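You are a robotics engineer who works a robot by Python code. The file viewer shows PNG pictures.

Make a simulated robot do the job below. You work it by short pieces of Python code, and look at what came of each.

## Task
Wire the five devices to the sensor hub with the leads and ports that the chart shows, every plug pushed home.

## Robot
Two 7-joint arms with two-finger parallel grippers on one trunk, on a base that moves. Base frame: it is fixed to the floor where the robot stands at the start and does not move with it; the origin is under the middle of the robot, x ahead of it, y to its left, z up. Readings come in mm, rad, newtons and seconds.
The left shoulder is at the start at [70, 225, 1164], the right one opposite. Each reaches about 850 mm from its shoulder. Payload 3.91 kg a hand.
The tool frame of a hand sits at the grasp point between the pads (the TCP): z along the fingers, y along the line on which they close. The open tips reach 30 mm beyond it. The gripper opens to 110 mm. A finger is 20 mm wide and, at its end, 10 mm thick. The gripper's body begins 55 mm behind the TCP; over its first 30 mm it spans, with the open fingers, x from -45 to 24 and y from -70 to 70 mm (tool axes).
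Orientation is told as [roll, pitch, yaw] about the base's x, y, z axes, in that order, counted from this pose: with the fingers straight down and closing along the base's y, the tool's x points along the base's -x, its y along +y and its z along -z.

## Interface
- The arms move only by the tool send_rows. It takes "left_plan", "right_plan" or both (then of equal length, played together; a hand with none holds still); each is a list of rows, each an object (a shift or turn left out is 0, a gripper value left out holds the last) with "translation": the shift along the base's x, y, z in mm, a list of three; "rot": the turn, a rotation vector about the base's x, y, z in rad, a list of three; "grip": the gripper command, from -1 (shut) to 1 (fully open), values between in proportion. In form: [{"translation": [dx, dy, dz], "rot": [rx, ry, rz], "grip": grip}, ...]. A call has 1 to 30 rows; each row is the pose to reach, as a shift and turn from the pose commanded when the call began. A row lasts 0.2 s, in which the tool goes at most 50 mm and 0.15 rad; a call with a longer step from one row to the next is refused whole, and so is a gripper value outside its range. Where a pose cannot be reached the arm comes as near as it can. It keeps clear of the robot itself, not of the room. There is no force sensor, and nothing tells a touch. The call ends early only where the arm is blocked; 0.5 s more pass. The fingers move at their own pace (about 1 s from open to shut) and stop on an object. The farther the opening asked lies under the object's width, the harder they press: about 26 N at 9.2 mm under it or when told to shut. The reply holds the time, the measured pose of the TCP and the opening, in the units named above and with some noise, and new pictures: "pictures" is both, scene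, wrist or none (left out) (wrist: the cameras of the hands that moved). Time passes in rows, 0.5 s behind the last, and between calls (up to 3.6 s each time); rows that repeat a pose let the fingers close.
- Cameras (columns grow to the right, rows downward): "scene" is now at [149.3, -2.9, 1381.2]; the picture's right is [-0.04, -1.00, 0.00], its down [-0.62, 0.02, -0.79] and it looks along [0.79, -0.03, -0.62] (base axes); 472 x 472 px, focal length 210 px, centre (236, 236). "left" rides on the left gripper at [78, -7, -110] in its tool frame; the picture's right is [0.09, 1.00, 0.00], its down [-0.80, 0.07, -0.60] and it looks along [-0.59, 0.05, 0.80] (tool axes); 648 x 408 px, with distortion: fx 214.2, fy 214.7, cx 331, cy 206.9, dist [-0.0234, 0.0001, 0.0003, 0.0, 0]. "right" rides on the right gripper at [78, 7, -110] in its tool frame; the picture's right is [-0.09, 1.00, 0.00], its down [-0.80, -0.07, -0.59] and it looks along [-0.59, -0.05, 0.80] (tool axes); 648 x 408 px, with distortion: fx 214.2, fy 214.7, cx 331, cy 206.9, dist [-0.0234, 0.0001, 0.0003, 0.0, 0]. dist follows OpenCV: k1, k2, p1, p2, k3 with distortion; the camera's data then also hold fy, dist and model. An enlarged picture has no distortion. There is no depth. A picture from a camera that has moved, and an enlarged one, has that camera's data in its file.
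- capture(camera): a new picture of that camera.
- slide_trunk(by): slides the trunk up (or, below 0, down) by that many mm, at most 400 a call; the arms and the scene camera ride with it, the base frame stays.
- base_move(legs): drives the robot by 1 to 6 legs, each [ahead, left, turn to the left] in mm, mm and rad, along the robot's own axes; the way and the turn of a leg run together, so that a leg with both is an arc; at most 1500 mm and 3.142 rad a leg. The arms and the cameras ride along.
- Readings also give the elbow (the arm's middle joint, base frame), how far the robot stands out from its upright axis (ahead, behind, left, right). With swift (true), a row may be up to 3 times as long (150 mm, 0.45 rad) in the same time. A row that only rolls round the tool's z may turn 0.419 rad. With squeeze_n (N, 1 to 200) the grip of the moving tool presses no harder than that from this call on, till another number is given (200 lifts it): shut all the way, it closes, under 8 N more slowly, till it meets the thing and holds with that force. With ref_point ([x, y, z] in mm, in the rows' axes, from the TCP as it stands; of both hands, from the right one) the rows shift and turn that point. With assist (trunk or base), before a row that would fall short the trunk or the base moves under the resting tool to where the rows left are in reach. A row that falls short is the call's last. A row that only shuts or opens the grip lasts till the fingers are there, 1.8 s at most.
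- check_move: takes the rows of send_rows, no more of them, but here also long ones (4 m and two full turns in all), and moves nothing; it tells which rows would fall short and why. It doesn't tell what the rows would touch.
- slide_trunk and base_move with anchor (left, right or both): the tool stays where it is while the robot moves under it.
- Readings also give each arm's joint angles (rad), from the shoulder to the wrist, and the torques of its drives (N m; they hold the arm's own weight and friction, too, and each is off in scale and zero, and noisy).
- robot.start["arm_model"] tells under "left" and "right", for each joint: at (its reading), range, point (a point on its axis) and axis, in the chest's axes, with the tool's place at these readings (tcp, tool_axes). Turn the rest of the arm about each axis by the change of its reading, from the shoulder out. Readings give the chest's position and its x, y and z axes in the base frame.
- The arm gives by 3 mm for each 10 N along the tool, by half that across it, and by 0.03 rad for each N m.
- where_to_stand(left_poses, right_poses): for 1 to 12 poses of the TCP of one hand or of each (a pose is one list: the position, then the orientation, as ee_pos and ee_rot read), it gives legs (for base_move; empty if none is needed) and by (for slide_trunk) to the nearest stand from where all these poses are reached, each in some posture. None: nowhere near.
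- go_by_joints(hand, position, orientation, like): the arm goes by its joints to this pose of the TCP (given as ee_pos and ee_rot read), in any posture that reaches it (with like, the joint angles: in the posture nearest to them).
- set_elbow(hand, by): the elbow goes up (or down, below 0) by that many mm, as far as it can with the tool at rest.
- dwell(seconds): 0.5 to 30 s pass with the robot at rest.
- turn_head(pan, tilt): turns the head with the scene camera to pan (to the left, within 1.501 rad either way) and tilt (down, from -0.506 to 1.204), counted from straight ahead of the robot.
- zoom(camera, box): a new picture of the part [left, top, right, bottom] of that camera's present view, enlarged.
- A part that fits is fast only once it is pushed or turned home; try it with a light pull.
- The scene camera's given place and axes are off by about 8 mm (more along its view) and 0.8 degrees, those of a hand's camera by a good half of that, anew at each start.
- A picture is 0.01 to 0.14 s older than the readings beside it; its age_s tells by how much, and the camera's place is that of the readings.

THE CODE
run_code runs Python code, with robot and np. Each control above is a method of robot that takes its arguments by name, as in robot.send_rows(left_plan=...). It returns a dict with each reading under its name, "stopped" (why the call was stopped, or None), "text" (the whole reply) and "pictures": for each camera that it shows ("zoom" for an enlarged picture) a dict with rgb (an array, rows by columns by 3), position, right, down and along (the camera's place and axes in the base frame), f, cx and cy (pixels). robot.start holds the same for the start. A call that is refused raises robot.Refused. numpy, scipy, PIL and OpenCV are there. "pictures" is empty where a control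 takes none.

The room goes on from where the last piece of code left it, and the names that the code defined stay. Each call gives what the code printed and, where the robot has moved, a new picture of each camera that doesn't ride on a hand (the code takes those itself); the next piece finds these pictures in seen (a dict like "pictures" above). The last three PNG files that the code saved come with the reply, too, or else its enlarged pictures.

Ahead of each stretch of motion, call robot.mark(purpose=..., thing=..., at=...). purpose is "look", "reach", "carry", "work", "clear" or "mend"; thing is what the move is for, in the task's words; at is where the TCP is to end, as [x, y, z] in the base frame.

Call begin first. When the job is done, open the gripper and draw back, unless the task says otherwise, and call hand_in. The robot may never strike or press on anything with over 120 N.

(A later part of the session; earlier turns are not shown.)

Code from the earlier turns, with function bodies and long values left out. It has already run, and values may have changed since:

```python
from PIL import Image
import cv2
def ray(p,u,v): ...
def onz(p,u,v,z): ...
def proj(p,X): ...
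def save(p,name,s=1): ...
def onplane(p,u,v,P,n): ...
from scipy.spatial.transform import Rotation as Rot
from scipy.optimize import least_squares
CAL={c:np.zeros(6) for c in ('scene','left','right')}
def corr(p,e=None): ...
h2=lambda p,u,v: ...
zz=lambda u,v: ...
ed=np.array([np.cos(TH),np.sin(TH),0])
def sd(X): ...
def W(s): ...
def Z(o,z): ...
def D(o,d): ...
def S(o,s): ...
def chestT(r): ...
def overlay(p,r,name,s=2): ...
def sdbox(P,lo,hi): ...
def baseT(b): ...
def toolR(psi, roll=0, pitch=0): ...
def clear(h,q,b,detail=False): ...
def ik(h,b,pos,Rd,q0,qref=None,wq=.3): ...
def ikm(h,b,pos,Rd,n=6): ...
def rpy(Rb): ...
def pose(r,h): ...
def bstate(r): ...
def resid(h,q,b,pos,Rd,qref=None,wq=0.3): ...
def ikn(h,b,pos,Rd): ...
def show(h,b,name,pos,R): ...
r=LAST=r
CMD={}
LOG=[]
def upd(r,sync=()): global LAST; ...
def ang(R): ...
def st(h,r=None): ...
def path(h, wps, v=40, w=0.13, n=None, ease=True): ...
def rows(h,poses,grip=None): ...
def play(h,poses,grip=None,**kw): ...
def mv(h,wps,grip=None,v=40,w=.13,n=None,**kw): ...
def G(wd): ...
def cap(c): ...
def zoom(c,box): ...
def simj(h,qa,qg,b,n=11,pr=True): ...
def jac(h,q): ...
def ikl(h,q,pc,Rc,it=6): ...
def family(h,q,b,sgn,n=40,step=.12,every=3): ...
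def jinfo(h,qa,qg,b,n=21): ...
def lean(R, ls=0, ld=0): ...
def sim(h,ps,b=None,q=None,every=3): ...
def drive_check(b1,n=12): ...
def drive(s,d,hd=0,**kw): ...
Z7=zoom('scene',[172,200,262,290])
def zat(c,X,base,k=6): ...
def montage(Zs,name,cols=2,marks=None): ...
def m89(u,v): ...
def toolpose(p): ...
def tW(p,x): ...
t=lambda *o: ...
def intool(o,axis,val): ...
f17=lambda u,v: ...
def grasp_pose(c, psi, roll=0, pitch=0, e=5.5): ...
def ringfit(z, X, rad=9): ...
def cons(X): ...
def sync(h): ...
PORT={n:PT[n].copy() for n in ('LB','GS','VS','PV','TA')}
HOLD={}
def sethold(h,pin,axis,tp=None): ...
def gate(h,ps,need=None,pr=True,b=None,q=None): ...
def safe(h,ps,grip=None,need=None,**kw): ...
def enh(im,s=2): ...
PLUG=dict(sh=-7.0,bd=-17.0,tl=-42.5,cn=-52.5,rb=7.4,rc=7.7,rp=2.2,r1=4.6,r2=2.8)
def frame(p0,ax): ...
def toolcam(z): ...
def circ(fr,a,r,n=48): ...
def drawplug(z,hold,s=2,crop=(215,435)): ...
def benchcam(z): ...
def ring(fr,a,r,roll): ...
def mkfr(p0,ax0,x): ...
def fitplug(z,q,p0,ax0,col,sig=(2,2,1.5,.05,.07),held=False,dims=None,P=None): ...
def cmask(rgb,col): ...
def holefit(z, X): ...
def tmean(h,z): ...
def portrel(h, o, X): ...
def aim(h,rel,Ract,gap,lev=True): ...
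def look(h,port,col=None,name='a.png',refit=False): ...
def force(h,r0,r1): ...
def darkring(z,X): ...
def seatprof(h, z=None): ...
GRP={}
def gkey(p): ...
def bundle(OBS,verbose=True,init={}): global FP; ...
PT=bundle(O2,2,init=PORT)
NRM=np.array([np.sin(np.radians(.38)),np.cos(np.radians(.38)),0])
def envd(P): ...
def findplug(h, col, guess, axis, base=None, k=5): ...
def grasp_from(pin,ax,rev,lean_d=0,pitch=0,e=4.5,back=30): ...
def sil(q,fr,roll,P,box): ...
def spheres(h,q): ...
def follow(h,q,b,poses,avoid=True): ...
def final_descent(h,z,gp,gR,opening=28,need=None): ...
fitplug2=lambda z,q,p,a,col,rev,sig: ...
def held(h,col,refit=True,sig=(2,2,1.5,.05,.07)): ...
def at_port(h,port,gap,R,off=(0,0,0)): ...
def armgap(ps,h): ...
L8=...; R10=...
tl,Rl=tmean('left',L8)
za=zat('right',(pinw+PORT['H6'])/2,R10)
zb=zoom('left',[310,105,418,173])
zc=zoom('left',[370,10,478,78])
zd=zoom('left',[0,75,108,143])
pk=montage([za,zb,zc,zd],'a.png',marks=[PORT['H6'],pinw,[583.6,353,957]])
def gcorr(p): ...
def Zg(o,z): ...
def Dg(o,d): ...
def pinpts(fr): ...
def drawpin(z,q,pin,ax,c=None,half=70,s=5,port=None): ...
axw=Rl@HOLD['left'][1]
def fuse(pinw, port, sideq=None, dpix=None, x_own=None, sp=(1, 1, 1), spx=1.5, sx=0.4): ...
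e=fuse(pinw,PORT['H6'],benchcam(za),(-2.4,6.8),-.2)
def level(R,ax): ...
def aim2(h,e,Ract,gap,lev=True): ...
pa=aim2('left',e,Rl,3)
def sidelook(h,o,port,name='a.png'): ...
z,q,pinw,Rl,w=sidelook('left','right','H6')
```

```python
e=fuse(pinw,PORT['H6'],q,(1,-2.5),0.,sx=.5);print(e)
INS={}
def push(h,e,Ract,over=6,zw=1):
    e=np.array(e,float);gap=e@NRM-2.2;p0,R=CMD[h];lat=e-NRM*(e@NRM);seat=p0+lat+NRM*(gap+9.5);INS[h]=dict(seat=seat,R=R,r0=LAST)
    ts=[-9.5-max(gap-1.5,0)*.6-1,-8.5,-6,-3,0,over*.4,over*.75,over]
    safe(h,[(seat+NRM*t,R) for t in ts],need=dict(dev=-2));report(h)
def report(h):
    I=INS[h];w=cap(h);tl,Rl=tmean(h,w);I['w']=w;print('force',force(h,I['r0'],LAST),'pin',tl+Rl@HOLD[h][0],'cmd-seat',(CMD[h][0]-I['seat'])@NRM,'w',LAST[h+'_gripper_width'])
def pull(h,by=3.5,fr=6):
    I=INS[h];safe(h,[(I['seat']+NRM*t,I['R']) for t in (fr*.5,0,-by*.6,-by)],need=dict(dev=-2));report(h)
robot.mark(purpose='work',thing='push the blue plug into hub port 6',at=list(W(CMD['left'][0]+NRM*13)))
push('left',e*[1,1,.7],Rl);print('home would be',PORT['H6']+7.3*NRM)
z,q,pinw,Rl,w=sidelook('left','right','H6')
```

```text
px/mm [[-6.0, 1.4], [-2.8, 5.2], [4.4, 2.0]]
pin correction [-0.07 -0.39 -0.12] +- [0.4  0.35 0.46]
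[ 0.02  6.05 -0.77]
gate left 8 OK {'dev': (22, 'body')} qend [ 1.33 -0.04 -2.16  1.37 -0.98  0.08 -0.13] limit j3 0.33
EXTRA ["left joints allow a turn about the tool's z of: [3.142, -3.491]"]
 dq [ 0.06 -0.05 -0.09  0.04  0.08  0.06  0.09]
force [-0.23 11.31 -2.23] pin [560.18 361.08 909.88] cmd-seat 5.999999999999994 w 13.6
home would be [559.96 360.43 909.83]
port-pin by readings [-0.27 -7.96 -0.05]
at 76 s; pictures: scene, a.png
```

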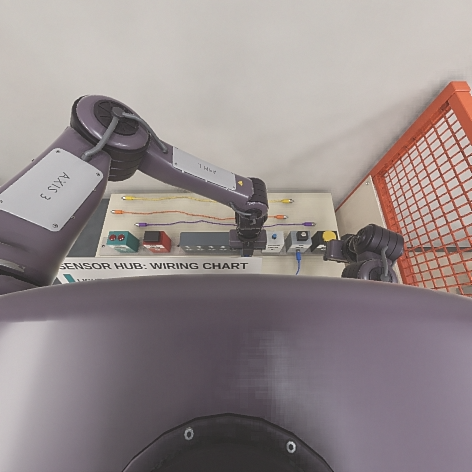

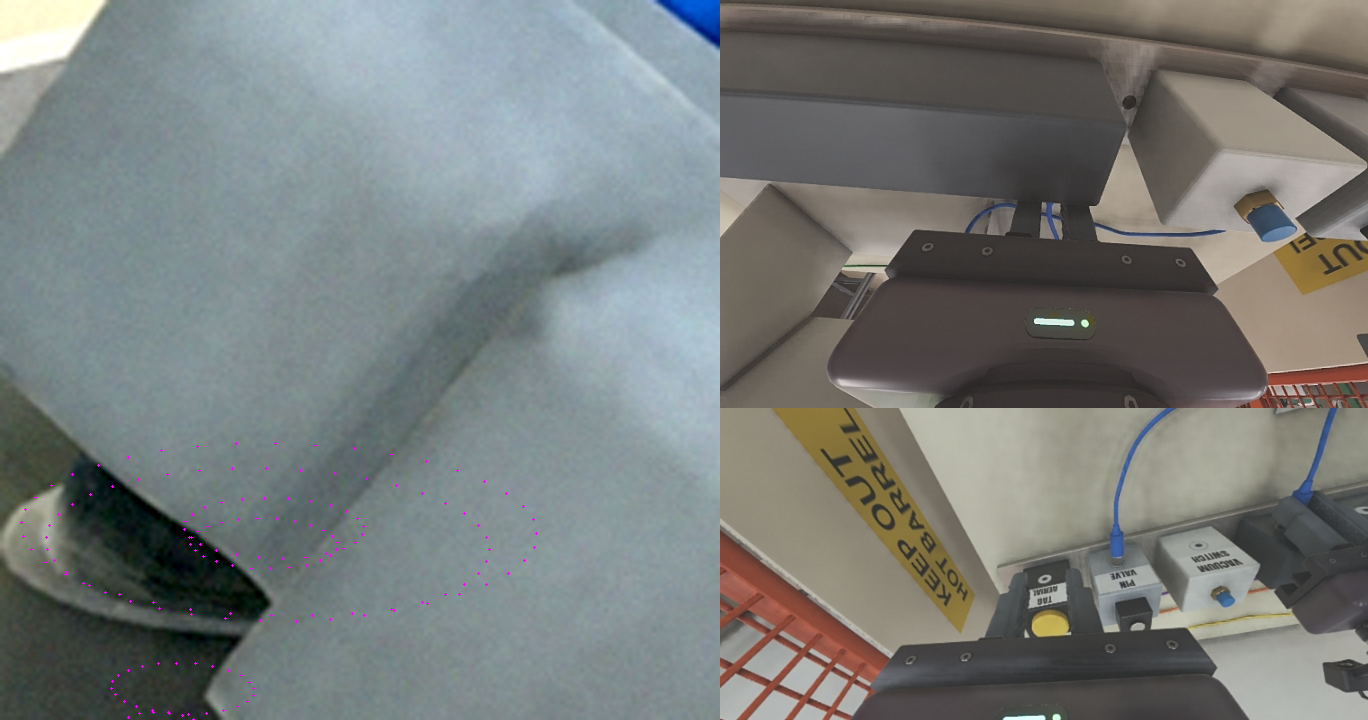

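```python
def press(h,over): I=INS[h];safe(h,[(I['seat']+NRM*over,I['R'])],need=dict(dev=-2));report(h)
def seatpic(o,port):
    base=cap(o);z=zat(o,PORT[port],base);u,v=proj(benchcam(z),PORT[port]);H,Wd=z['rgb'].shape[:2];x0=int(np.clip(u-80,0,Wd-160));y0=int(np.clip(v-60,0,H-120));return enh(z['rgb'][y0:y0+120,x0:x0+160],3)
i0=seatpic('right','H6');press('left',8.5);i1=seatpic('right','H6');pull('left',3,8.5);i2=seatpic('right','H6')
Image.fromarray(np.hstack([i0,i1,i2])).save('a.png')
```

```text
gate left 1 OK {'dev': (22, 'body')} qend [ 1.38 -0.08 -2.24  1.38 -0.91  0.14 -0.08] limit j3 0.32
EXTRA ["left joints allow a turn about the tool's z of: [3.142, -3.491]"]
OFF 8.022000688727868
left tcp [560.6 337.  934.3] psi/lean s/lean d [89.5  0.3 12.7] w 13.6 q [ 1.39 -0.08 -2.25  1.41 -0.9   0.14 -0.04] el [ 340.  371. 1374.] b [ 524.77    5.62   -0.   1443.5 ] {'dev': (24, 'body')}
Traceback (most recent call last):
  File "code66", line 5, in <module>
    i0=seatpic('right','H6');press('left',8.5);i1=seatpic('right','H6');pull('left',3,8.5);i2=seatpic('right','H6')
                             ~~~~~^^^^^^^^^^^^
  File "code66", line 2, in press
    def press(h,over): I=INS[h];safe(h,[(I['seat']+NRM*over,I['R'])],need=dict(dev=-2));report(h)
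                                ~~~~^^^^^^^^^^^^^^^^^^^^^^^^^^^^^^^^^^^^^^^^^^^^^^^^^^^
  File "code39", line 17, in safe
    r=play(h,ps,grip,**kw);print(' dq',np.array(r[h+'_joint angles'])-Q[-1]);return r
  File "code17", line 40, in play
    if r.get('stopped') or e>8: print('OFF',e);st(h);raise RuntimeError('move fell short')
                                                     ^^^^^^^^^^^^^^^^^^^^^^^^^^^^^^^^^^^^^
RuntimeError: move fell short
at 77 s; pictures: scene, 189_zoom.png
```

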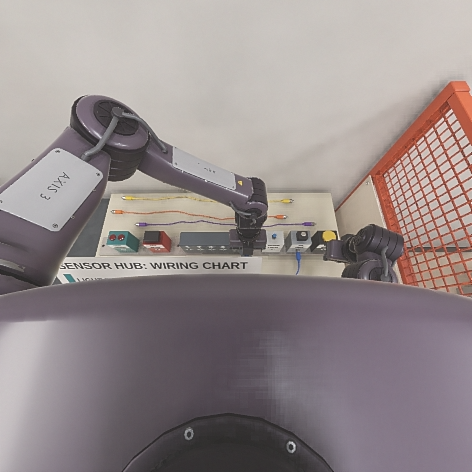

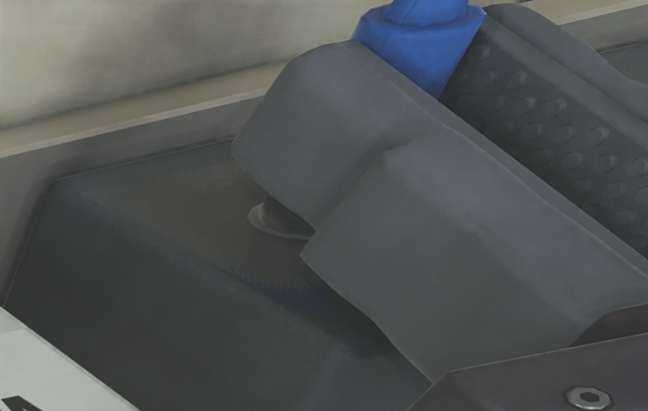

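```python
def play(h,poses,grip=None,tol=8,**kw):
    for i in range(0,len(poses),30):
        ch=poses[i:i+30];g=grip[i:i+30] if isinstance(grip,(list,np.ndarray)) else grip
        r=robot.send_rows(**{h+'_plan':rows(h,ch,g)},**kw);CMD[h]=ch[-1];upd(r)
        e=np.linalg.norm(pose(r,h)[0]-CMD[h][0])
        if r.get('stopped'): CMD[h]=pose(r,h)
        if r.get('stopped') or e>tol: print('OFF',e);st(h);raise RuntimeError('move fell short')
    return r
def upd(r,sync=()):
    global LAST
    LAST=r; LOG.append({k:v for k,v in r.items() if k not in('pictures','text')})
    for h in sync: CMD[h]=pose(r,h)
    if r.get('stopped'): print('STOPPED',r['stopped'])
    ex=[l for l in r['text'].split('\n') if not l.startswith(('clock','left_','right_','trunk travel','robot x','stands out','chest','head pan','left joints allow','right joints allow'))]
    if ex: print('EXTRA',ex)
    return r
def push(h,e,Ract,over=8):
    e=np.array(e,float);gap=e@NRM-2.2;p0,R=CMD[h];lat=e-NRM*(e@NRM);seat=p0+lat+NRM*(gap+9.5);INS[h]=dict(seat=seat,R=R,r0=LAST)
    ts=[-9.5-max(gap-1.5,0)*.6-1,-8.5,-6,-3,0,over*.4,over*.75,over]
    safe(h,[(seat+NRM*t,R) for t in ts],need=dict(dev=-2),tol=20);report(h)
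def press(h,over): I=INS[h];safe(h,[(I['seat']+NRM*over,I['R'])],need=dict(dev=-2),tol=20);report(h)
report('left');i1=seatpic('right','H6');pull('left',3,8.5);i2=seatpic('right','H6')
Image.fromarray(np.hstack([i0,i1,i2])).save('a.png')
```

```text
force [-1.   14.78 -3.21] pin [560.56 361.18 909.7 ] cmd-seat 8.500000000000014 w 13.6
gate left 4 OK {'dev': (22, 'body')} qend [ 1.35 -0.05 -2.2   1.4  -0.95  0.08 -0.09] limit j3 0.32
 dq [ 0.04 -0.03 -0.05  0.04  0.05  0.02  0.07]
force [-2.77 -1.16  0.06] pin [560.26 361.17 909.52] cmd-seat -3.0000000000000258 w 13.6
at 78 s; pictures: scene, a.png
```

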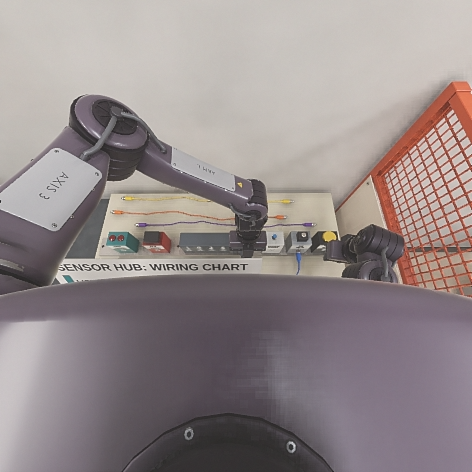

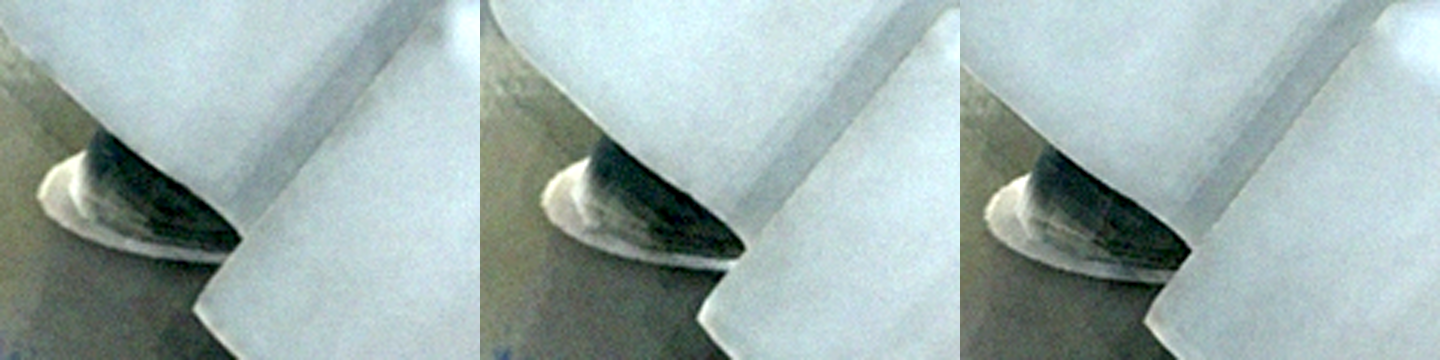

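```python
def release(h,wd=27):
    I=INS[h];safe(h,[(I['seat'],I['R'])]*4,grip=[None,G(wd),G(wd),G(wd)],need=dict(dev=-2));return I['seat'],I['R']
gp,gR=grasp_from(PT['pL'],np.array([-1.,0,0]),True,3,6,4.5);print(gp,ang(gR))
p0,Rr=INS['left']['seat'],INS['left']['R']
wps=[(p0+[0,4,45],Rr),([520,365,1020],toolR(95,0,10)),([380,420,1040],toolR(125,0,8)),([230,462,1030],toolR(165,0,6)),(gp+[0,5,105],gR)]
CM=CMD['left'];CMD['left']=(p0,Rr);ps=path('left',wps,v=42,w=.13);CMD['left']=CM
Q=sim('left',ps,every=3);ok,Q,mn=gate('left',ps)
CMD['left']=ps[-1];p2=path('left',[(gp+[0,0,30],gR),(gp,gR)],v=30);CMD['left']=CM;gate('left',p2,q=Q[-1])
if ok:
    robot.mark(purpose='clear',thing='blue plug in hub port 6',at=list(W(wps[1][0])))
    release('left');Za=zat('right',PORT['H6'],cap('right'))
    robot.mark(purpose='reach',thing='left plug of the purple lead',at=list(W(gp)))
    safe('left',ps,grip=[None]*4+[G(32)]*(len(ps)-4));st('left')
    L9=cap('left');R11=cap('right');montage([L9,R11,zoom('scene',[170,180,340,350]),zat('right',PORT['H6'],R11)],'b.png')
    pin,ax=findplug('left','purple',PT['pL'],[-1,0,0],L9)
```

```text
[158.02 473.49 893.53] [-179.68   -6.      2.98]
2 [ 1.52  0.08 -2.14  1.61 -1.    0.12  0.01] el [ 295.  375. 1420.] {}
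5 [ 1.6   0.41 -2.13  1.76 -1.01  0.09  0.13] el [ 198.  358. 1442.] {}
8 [ 1.62  0.68 -2.14  1.77 -1.01  0.07  0.22] el [ 125.  320. 1447.] {}
11 [ 1.61  0.87 -2.13  1.71 -1.01  0.06  0.34] el [  83.  283. 1441.] {}
14 [ 1.55  0.97 -2.12  1.52 -0.98  0.12  0.44] el [  64.  261. 1430.] {}
16 [ 1.5   0.96 -2.12  1.39 -0.97  0.18  0.46] el [  65.  262. 1421.] {}
gate left 17 OK {'dev': (31, 'body')} qend [ 1.5   0.96 -2.12  1.39 -0.97  0.18  0.46] limit j3 0.34
gate left 6 OK {'dev': (15, 'body')} qend [ 1.23  0.79 -2.12  1.1  -0.76  0.22  0.44] limit j3 0.44
gate left 4 OK {'dev': (22, 'body')} qend [ 1.35 -0.05 -2.2   1.4  -0.95  0.09 -0.09] limit j3 0.33
 dq [ 0.04 -0.02 -0.05  0.04  0.05  0.01  0.07]
gate left 17 OK {'dev': (31, 'body')} qend [ 1.5   0.96 -2.12  1.39 -0.97  0.18  0.46] limit j2 0.35
 dq [ 0.05  0.01 -0.07  0.05  0.03  0.    0.03]
left tcp [158.  477.9 997.3] psi/lean s/lean d [-179.8   -6.     3.2] w 32.5 q [ 1.55  0.97 -2.18  1.44 -0.94  0.18  0.5 ] el [  61.  264. 1424.] b [ 524.7     5.69   -0.   1442.6 ] {}
plug [131.49 473.25 868.05] [-1.  0. -0.] az 179.8 cost 17
at 83 s; pictures: scene, b.png, a.png
```

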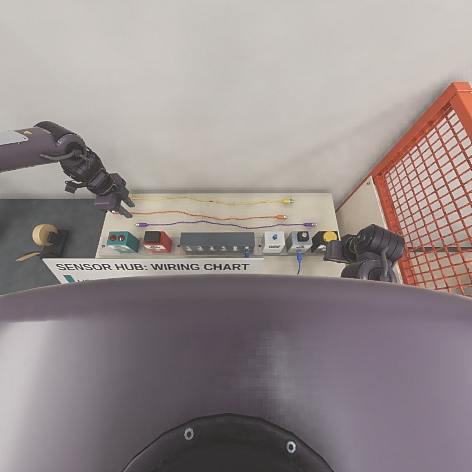

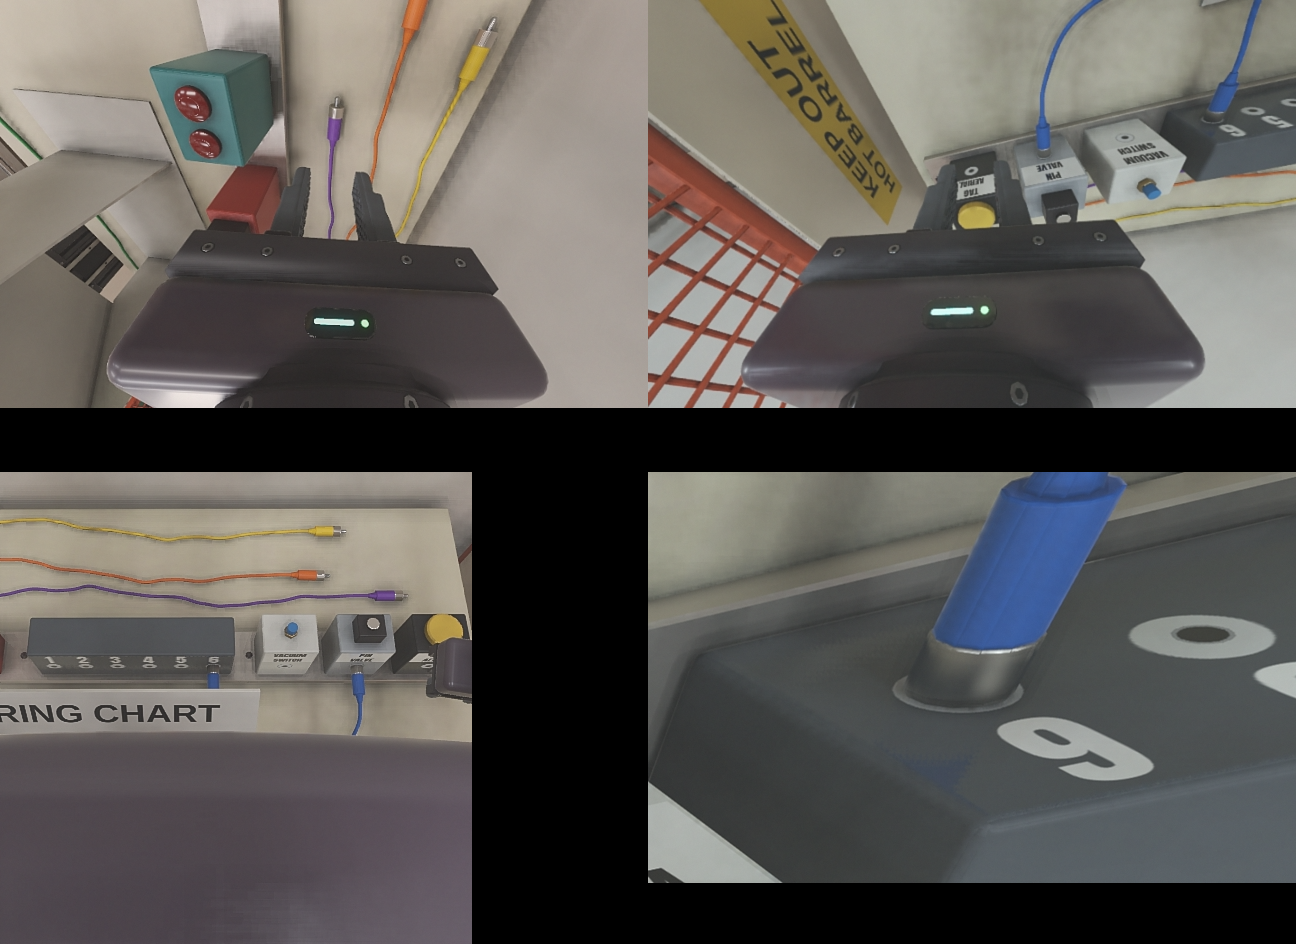

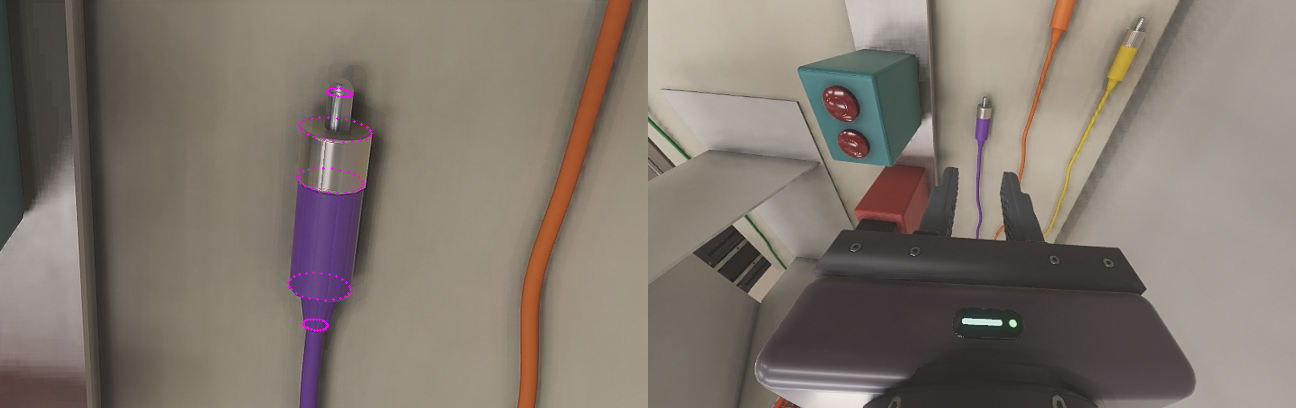

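```python
def descend(h,z,gp,gR,opening=28,need=None,via=45):
    t=toolpose(z)[0].copy();t[2]=(t[2]+pose(LAST,h)[0][2]+CMD[h][0][2])/3;CMD[h]=(t,CMD[h][1])
    up=gp-gR[:,2]*via;ps=[]
    if t[2]>up[2]+10:
        ps=path(h,[(up,gR)],v=32,ease=False)
    ps+=[(gp-gR[:,2]*k,gR) for k in (26,13,4,0)]
    safe(h,ps,grip=G(opening),need=need);play(h,[(gp,gR)],grip=-1);st(h)
def heldpic(h,name='a.png',extra=[]):
    z=zoom(h,[277,141,385,209]);w=cap(h)
    Image.fromarray(np.hstack([drawplug(x,HOLD[h]) for x in extra+[z]]+[np.vstack([w['rgb'],np.zeros((822-408,648,3),np.uint8)])])).save(name);return z
gp,gR=grasp_from(pin,ax,True,0,9,4.8)
descend('left',L9,gp,gR);sethold('left',pin,ax);print(HOLD['left']);ZG=heldpic('left')
```

```text
gate left 6 OK {'dev': (12, 'body')} qend [ 1.23  0.84 -2.12  1.14 -0.68  0.23  0.42] limit j3 0.40
 dq [ 0.02  0.02 -0.03  0.05  0.02 -0.02  0.02]
left tcp [158.5 471.6 892.2] psi/lean s/lean d [179.8  -9.    0.3] w 13.5 q [ 1.25  0.86 -2.15  1.2  -0.66  0.21  0.45] el [  81.  277. 1367.] b [ 524.7     5.69   -0.   1442.6 ] {'dev': (3, 'body')}
(array([29.65,  0.  , 20.65]), array([ 0.99,  0.  , -0.15]))
at 86 s; pictures: scene, a.png
```

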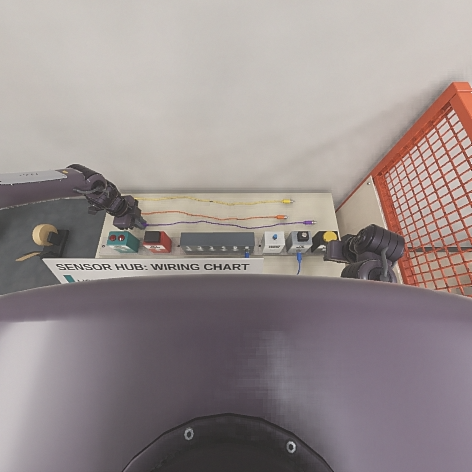

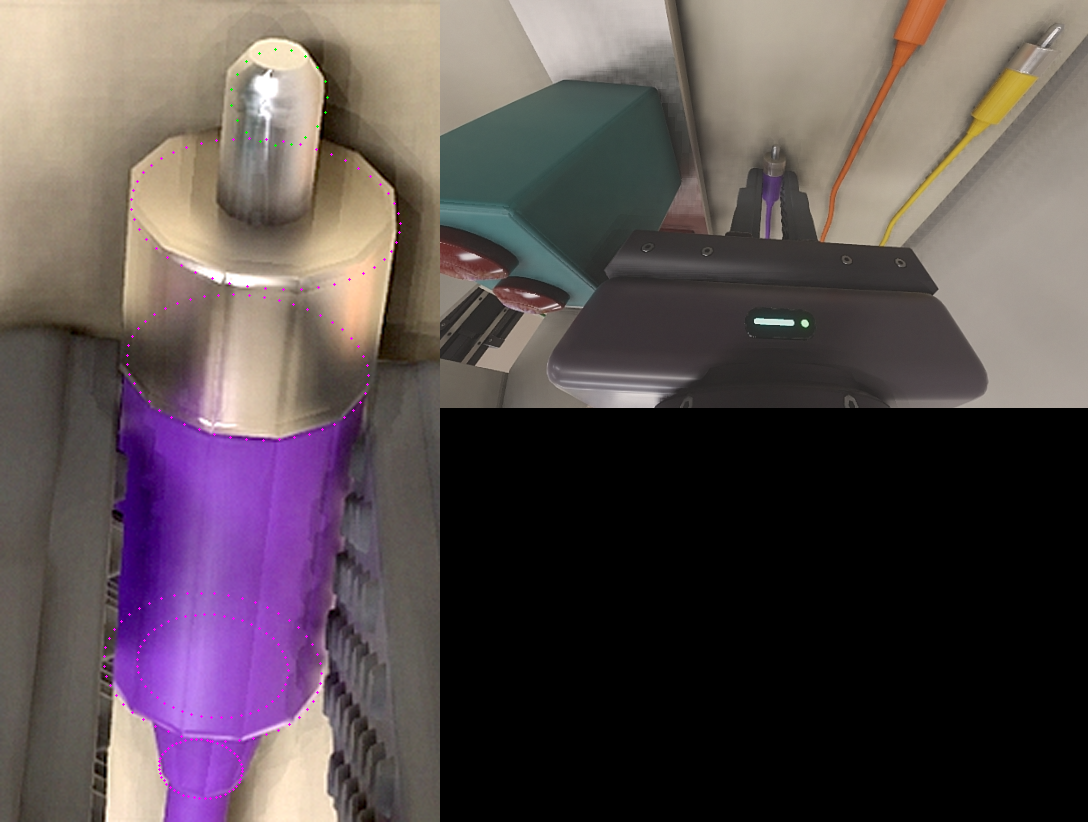

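```python
def feats(q,hold):
    fr=frame(*hold);P=PLUG;c=proj(q,circ(fr,P['sh'],P['rc'],90))
    return np.array([proj(q,circ(fr,2.2,1.4))[:,1].min(),c[:,1].max(),proj(q,circ(fr,P['bd'],P['rc'],90))[:,1].max(),proj(q,circ(fr,P['tl'],P['rb'],90))[:,1].max(),c[:,0].min()-215,c[:,0].max()-215])*2+.5
FOFF=np.array([62,307,457,738,133,401.])-feats(toolcam(ZG),(np.array([29.34,0,19.54]),np.array([.978,0,-.206])));print(FOFF)
def refine(h,z,meas,sig=(1.2,.5,.9,.015,.04)):
    q=toolcam(z);p0,a0=HOLD[h];sig=np.array(sig)
    f=lambda x:np.r_[(feats(q,mkfr(p0,a0,x)[:2])+FOFF-meas)/[1.5,2.5,2,2,3,3],x/sig]
    s=least_squares(f,np.zeros(5),diff_step=None,x_scale=sig);HOLD[h]=mkfr(p0,a0,s.x)[:2];print('hold',HOLD[h],'pitch',np.degrees(np.arcsin(HOLD[h][1][2])).round(1),s.fun[:6])
refine('left',ZG,np.array([38,285,438,737,128,397.]))
BIAS={'left':np.array([.35,.7,-.1])}
Ri=toolR(89.6,0,9);pp=at_port('left',PORT['H3'],32,Ri);print(pp[0])
wps=[(gp+[0,3,60],gR),([185,465,1040],toolR(170,0,7)),([290,410,1075],toolR(135,0,6)),([400,330,1050],toolR(100,0,9)),([438,305,990],toolR(90,0,10)),pp]
ps=path('left',wps,v=33,w=.12);Q=sim('left',ps,every=3)
robot.mark(purpose='carry',thing='purple lead to hub port 3',at=list(W(pp[0])))
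safe('left',ps,need=dict(chart=25));st('left')
L10=cap('left');R12=cap('right');S1=zoom('scene',[170,150,340,320])
montage([L10,R12,S1],'b.png',marks=[PORT['H3']]);ZG2=heldpic('left',extra=[ZG])
```

```text
[1.62 1.72 3.8  4.38 3.02 1.22]
hold (array([30.36, -0.37, 20.24]), array([ 0.99, -0.  , -0.16])) pitch -9.3 [ 0.34 -1.14  0.74 -0.24  0.13  0.02]
[439.63 292.89 934.58]
2 [ 1.41  0.96 -2.13  1.35 -0.82  0.19  0.43] el [  65.  258. 1403.] {'dev': (48, 'body')}
5 [ 1.62  1.05 -2.11  1.62 -1.03  0.11  0.36] el [  50.  242. 1442.] {}
8 [ 1.67  1.   -2.11  1.82 -1.09  0.06  0.22] el [  58.  253. 1452.] {}
11 [ 1.68  0.88 -2.11  1.97 -1.12  0.02  0.12] el [  80.  279. 1456.] {}
14 [ 1.63  0.69 -2.11  2.04 -1.1  -0.03  0.02] el [ 122.  318. 1447.] {}
17 [ 1.48  0.45 -2.14  1.93 -1.04 -0.11 -0.11] el [ 187.  351. 1407.] {}
20 [ 1.31  0.38 -2.18  1.79 -0.95 -0.22 -0.2 ] el [ 206.  348. 1360.] {'chart': (57, 'j5'), 'gus': (36, 'body'), 'dev': (41, 'body')}
gate left 21 OK {'chart': (56, 'j5'), 'gus': (36, 'body'), 'dev': (12, 'body')} qend [ 1.31  0.38 -2.18  1.79 -0.95 -0.22 -0.2 ] limit j5 0.34
 dq [ 0.04 -0.03 -0.05  0.03  0.04 -0.    0.06]
left tcp [442.7 291.  933.7] psi/lean s/lean d [89.5  0.2  8.7] w 13.5 q [ 1.35  0.34 -2.23  1.82 -0.92 -0.23 -0.14] el [ 213.  362. 1364.] b [ 524.7     5.69   -0.   1442.1 ] {'chart': (47, 'j5'), 'gus': (28, 'body'), 'dev': (48, 'body')}
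at 91 s; pictures: scene, b.png, a.png
```

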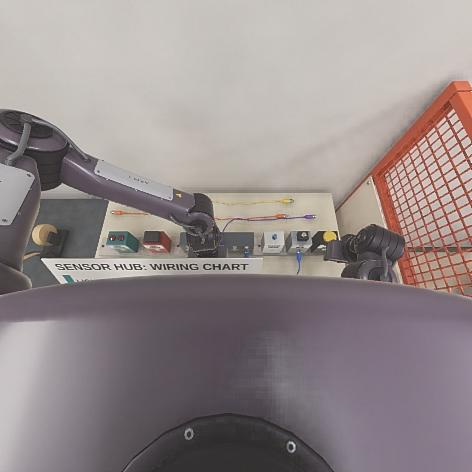

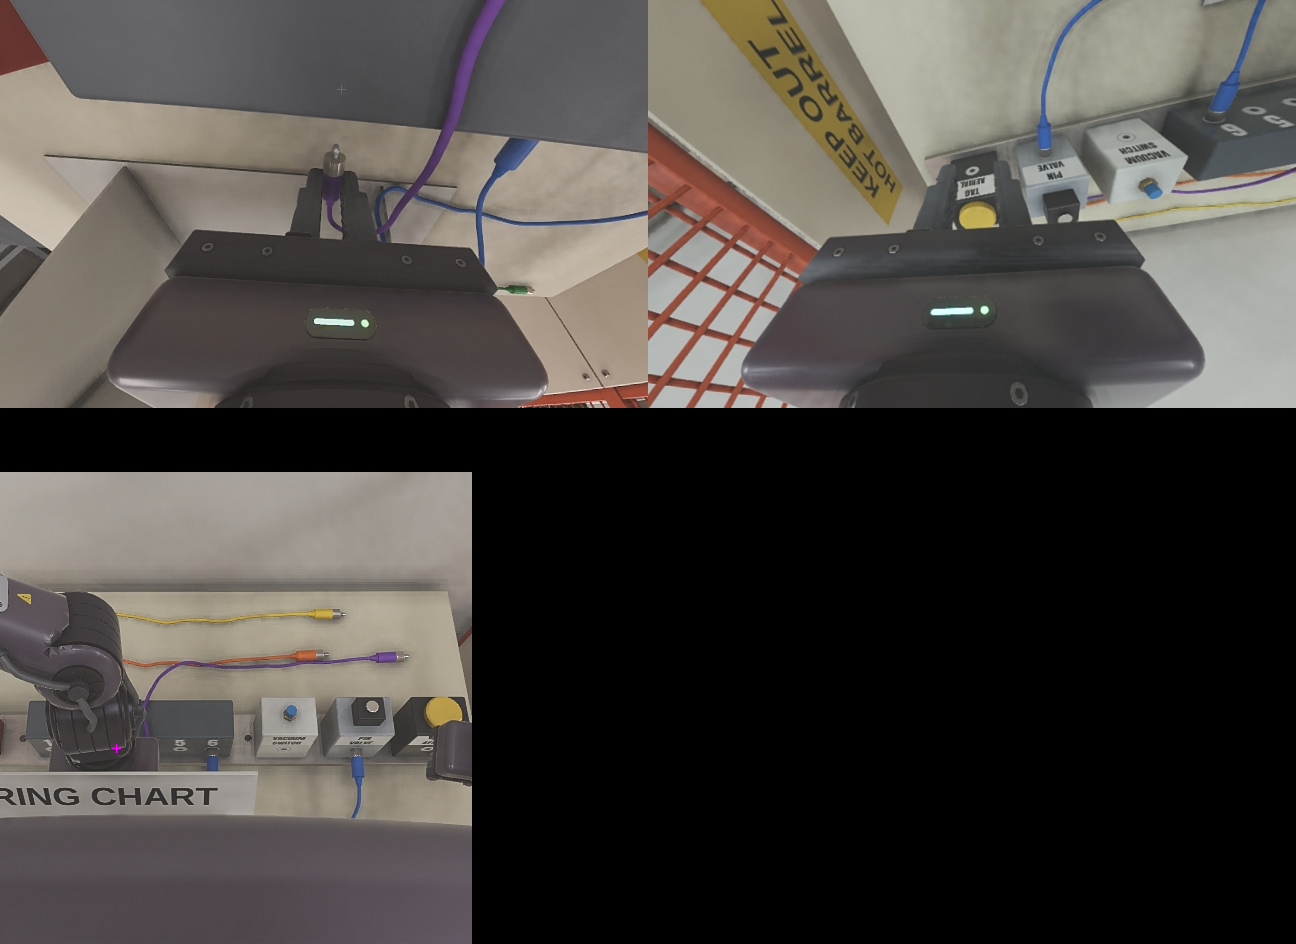

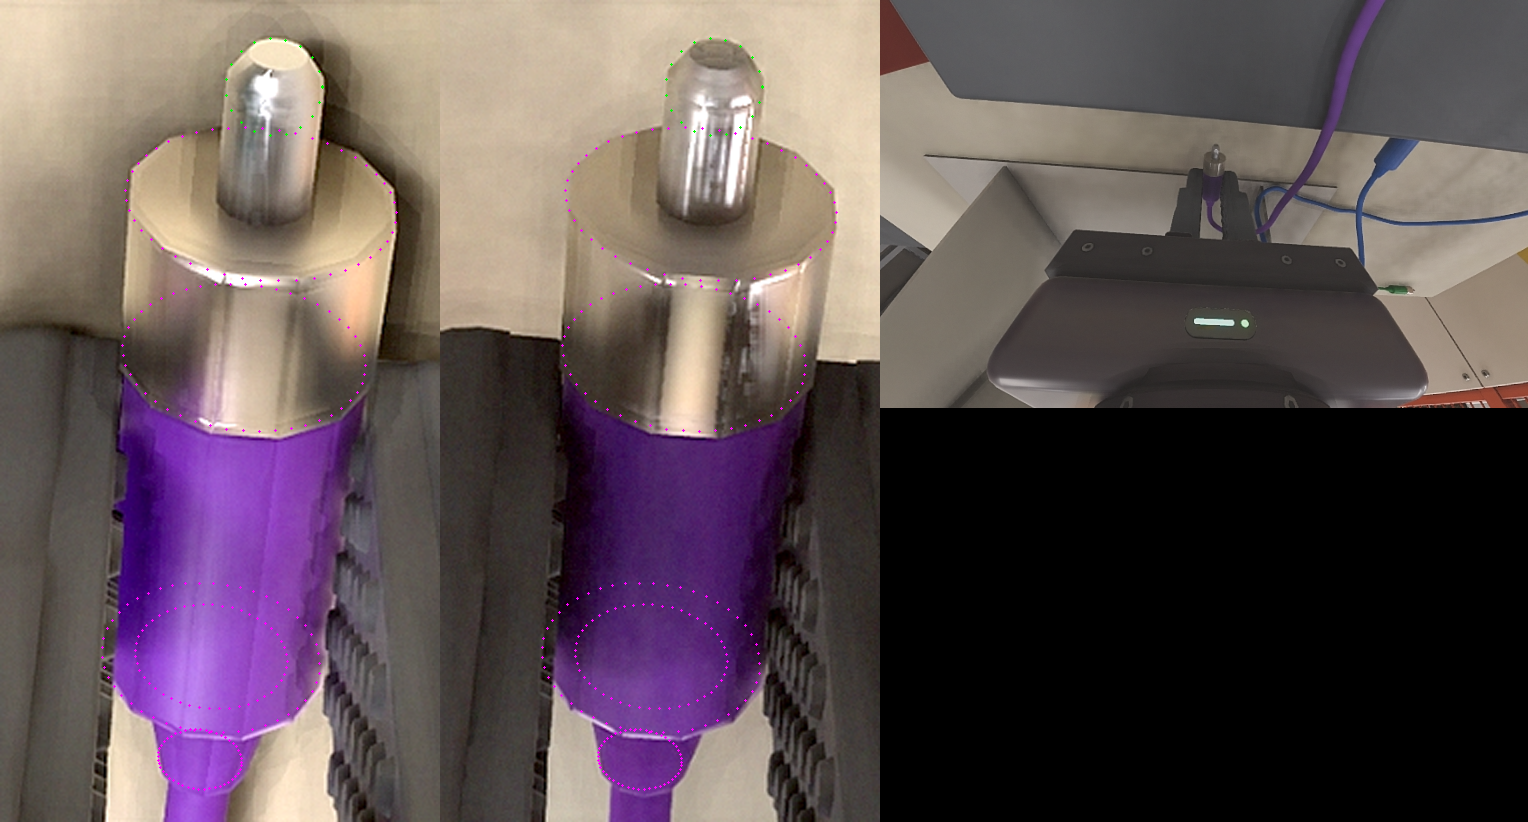

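```python
def edgefit(z,P0_,P1_,n=25,rng=22):
    # strongest brightness step near the projected bench-frame line; returns picture points
    q=benchcam(z);g=cv2.GaussianBlur(z['rgb'].astype(np.float32),(0,0),1.);H,Wd=g.shape[:2]
    uv=proj(q,np.linspace(P0_,P1_,200));ok=(uv[:,0]>rng+2)&(uv[:,0]<Wd-rng-2)&(uv[:,1]>rng+2)&(uv[:,1]<H-rng-2);uv=uv[ok]
    d=uv[-1]-uv[0];d/=np.linalg.norm(d);nn=np.array([-d[1],d[0]]);ts=np.arange(-rng,rng+.01,.25);out=[]
    for p in uv[np.linspace(0,len(uv)-1,n).astype(int)]:
        s=(p+ts[:,None]*nn).astype(np.float32);pr=cv2.remap(g,s[:,:1].copy(),s[:,1:].copy(),cv2.INTER_LINEAR)[:,0];gr=np.linalg.norm(pr[4:]-pr[:-4],axis=1);out.append(p+ts[gr.argmax()+2]*nn)
    return np.array(out)
def edgecon(z,P0_,P1_,rng=22):
    # one linear constraint n.delta = c on the true tool position minus the camera-derived one
    pts=edgefit(z,np.array(P0_,float),np.array(P1_,float),rng=rng);q=benchcam(z);a=np.array(P1_,float)-P0_;a/=np.linalg.norm(a);N=[];c=[]
    for u,v in pts:
        o,d=ray(q,u,v);n=np.cross(a,d);n/=np.linalg.norm(n);N.append(n);c.append((P0_-o)@n)
    c=np.array(c);m=np.median(c);k=np.abs(c-m)<.3;print('edge n',np.mean(N,0),'c %.2f'%m,'inliers',k.sum());return np.mean(N,0),c[k].mean()
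def faced(s): return PORT['H6'][1]+(PORT['H1'][1]-PORT['H6'][1])*(s-PORT['H6'][0])/(PORT['H1'][0]-PORT['H6'][0])
HZ=951.35
def hubfront(s0,s1): return [s0,faced(s0)+.9,HZ],[s1,faced(s1)+.9,HZ]
def ownfuse(h,w,cons,sr=.6,extra=[]):
    tc,R=toolpose(w);tr=pose(LAST,h)[0];A=[np.eye(3)/sr];y=[((tc+tr)/2-BIAS[h]-tc)/sr]
    for n,c in cons: A.append(n[None]/.3);y.append([c/.3])
    A=np.vstack(A);d=np.linalg.lstsq(A,np.concatenate(y),rcond=None)[0];pin=tc+d+R@HOLD[h][0]
    print('tool: camera',tc,'reading',tr,'fused',tc+d,'+-',np.sqrt(np.diag(np.linalg.inv(A.T@A))));return pin,R
zf=zat('left',hubfront(440,441)[0],L10);zl=zat('left',[345,358,HZ],L10)
cons_=[edgecon(zf,*hubfront(420,460)),edgecon(zl,[335.2,358,HZ],[335.4,385,HZ])];edgecon(zl,*hubfront(340,380))
pinw,Rl=ownfuse('left',L10,cons_);e=PORT['H3']-pinw;print('port-pin',e,'axis',Rl@HOLD['left'][1])
montage([zf,zl],'a.png',marks=[[335.2,faced(335)+.9,HZ],hubfront(440,441)[0]])
```

```text
edge n [ 0.01  0.92 -0.39] c 0.28 inliers 25
edge n [-0.65  0.    0.76] c -1.18 inliers 17
edge n [ 0.01  0.92 -0.39] c 0.40 inliers 25
tool: camera [440.39 292.02 936.2 ] reading [442.69 290.96 933.7 ] fused [440.95 291.57 935.  ] +- [0.48 0.32 0.43]
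port-pin [-1.02 35.4  -0.55] axis [0.   1.   0.01]
at 91 s; pictures: a.png
```

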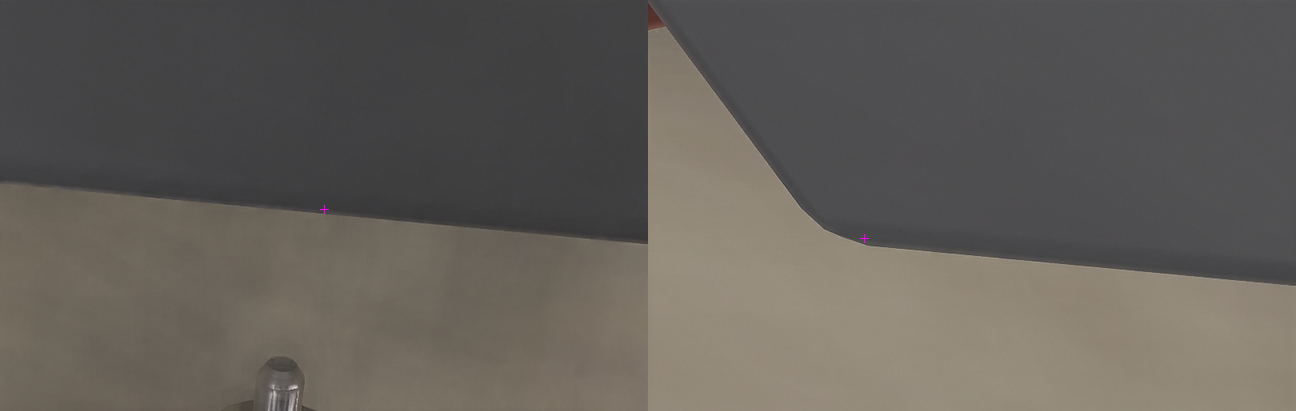

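```python
# seated blue plug: the true tool pose is known from the port, so the picture calibrates the hub's edges
wS=INS['left']['w'];holdB=np.array([29.34,0,19.54]);tc,Rs=toolpose(wS);true=PORT['H6']+7.3*NRM-Rs@holdB;dS=true-tc;print('seated: true-camera',dS)
qS=benchcam(wS);qS['position']=qS['position']+dS
def line_on(q,z,P0_,P1_,zt,rng):
    pts=edgefit(z,np.array(P0_,float),np.array(P1_,float),rng=rng);out=[]
    for u,v in pts: o,d=ray(q,u,v);out.append(o+d*(zt-o[2])/d[2])
    return np.array(out)
a=line_on(qS,wS,*hubfront(470,570),HZ,4);print('front',np.median(a[:,1]-faced(a[:,0])))
a=line_on(qS,wS,[584.2,360,HZ],[584.4,392,HZ],HZ,4);print('right',np.median(a[:,0]),a[:,0].std())
cons_=[edgecon(zf,*hubfront(420,460)),edgecon(zl,[335.2,358,HZ],[335.4,385,HZ],45)]
pinw,Rl=ownfuse('left',L10,cons_,sr=.7);e=PORT['H3']-pinw;print('port-pin',e)
print('blue plug seen from here');zb=zat('left',PORT['H6']-NRM*32,L10,5);o=fitplug(zb,benchcam(zb),PORT['H6']+7.3*NRM,NRM,'blue',sig=(3,3,.01,.01,.02));print(o[0]-PORT['H6']-7.3*NRM,o[3])
im=zb['rgb'].copy();q=benchcam(zb);fr=frame(PORT['H6']+7.3*NRM,NRM)
for a_,r_ in[(PLUG['tl'],PLUG['rb']),(PLUG['cn'],PLUG['r2'])]:
    for u,v in proj(q,circ(fr,a_,r_,36)): cv2.circle(im,(int(u),int(v)),1,(255,0,255),-1)
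save(im,'a.png',2)
```

```text
seated: true-camera [ 0.06 -0.72 -0.31]
front 0.11639132857737877
right 584.0485372620893 0.16193340686469135
edge n [ 0.01  0.92 -0.39] c 0.28 inliers 25
edge n [-0.65  0.    0.76] c -1.92 inliers 25
tool: camera [440.39 292.02 936.2 ] reading [442.69 290.96 933.7 ] fused [441.35 291.47 934.58] +- [0.55 0.34 0.48]
port-pin [-1.42 35.5  -0.12]
blue plug seen from here
[-2.83 -2.17  3.4 ] 896.9704904349976
at 91 s; pictures: a.png
```

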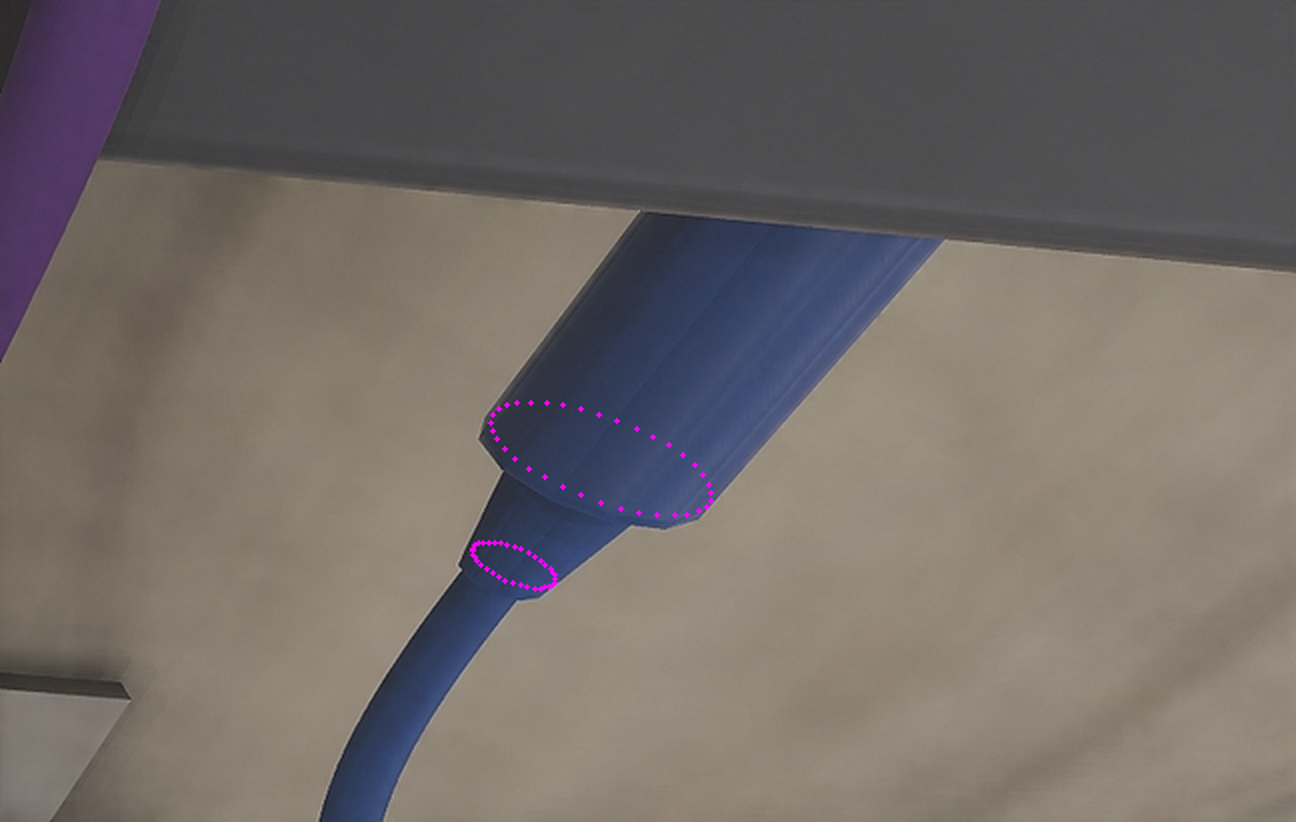

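```python
def seatcheck(z,port,ref=None,s=3,half=150,shift=None):
    q=benchcam(z);off=np.zeros(2)
    if ref: o,c,_=holefit(z,PORT[ref]);off=np.array(o[1:])-proj(q,PORT[ref])
    if shift is not None: off=np.array(shift)
    u,v=proj(q,PORT[port]-15*NRM)+off;H,Wd=z['rgb'].shape[:2];x0=int(np.clip(u-half,0,Wd-2*half));y0=int(np.clip(v-half,0,H-2*half));im=enh(z['rgb'][y0:y0+2*half,x0:x0+2*half],s).copy();fr=frame(PORT[port]+7.3*NRM,NRM)
    for a_,r_,col in[(-7.3,8.9,(0,255,0)),(PLUG['sh'],PLUG['rc'],(255,0,255)),(PLUG['bd'],PLUG['rc'],(255,0,255)),(PLUG['tl'],PLUG['rb'],(255,0,255))]:
        for uu,vv in proj(q,circ(fr,a_,r_,40))+off: cv2.circle(im,(int((uu-x0+.5)*s),int((vv-y0+.5)*s)),1,col,-1)
    return im
save(seatcheck(zat('right',PORT['H6']-10*NRM,R12),'H6','H5'),'b.png')
pa=aim2('left',np.array([-1.55,35.5,-.2]),Rl,3);safe('left',path('left',[pa],n=4));st('left')
L11=cap('left');zf=zat('left',hubfront(440,441)[0],L11);zl=zat('left',[340,368,HZ],L11);zb=zat('left',PORT['H6']-NRM*40,L11)
cons_=[edgecon(zf,*hubfront(420,460)),edgecon(zl,[335.2,358,HZ],[335.4,385,HZ],45)]
pinw,Rl=ownfuse('left',L11,cons_,sr=.7);e=PORT['H3']-pinw;print('port-pin',e)
montage([L11,zf,zl,zb],'a.png',marks=[[335.2,faced(335)+.9,HZ],hubfront(440,441)[0],PORT['H6']-45.2*NRM])
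```

```text
gate left 4 OK {'gus': (39, 'body'), 'dev': (28, 'body')} qend [ 1.33  0.37 -2.17  1.71 -0.96 -0.14 -0.26] limit j3 0.35
 dq [-0.01  0.01  0.01  0.02 -0.01 -0.03  0.02]
left tcp [437.1 322.1 933.3] psi/lean s/lean d [89.6  0.2  9.5] w 13.5 q [ 1.32  0.38 -2.15  1.73 -0.97 -0.18 -0.25] el [ 204.  354. 1360.] b [ 524.7     5.69   -0.   1442.6 ] {'gus': (55, 'body'), 'dev': (30, 'body')}
edge n [ 0.01  0.77 -0.63] c 0.08 inliers 25
edge n [-0.66  0.    0.75] c -0.26 inliers 25
tool: camera [437.58 322.85 934.94] reading [437.15 322.06 933.3 ] fused [436.94 322.1  934.02] +- [0.53 0.44 0.45]
port-pin [3.01 5.2  0.78]
at 92 s; pictures: scene, b.png, a.png
```

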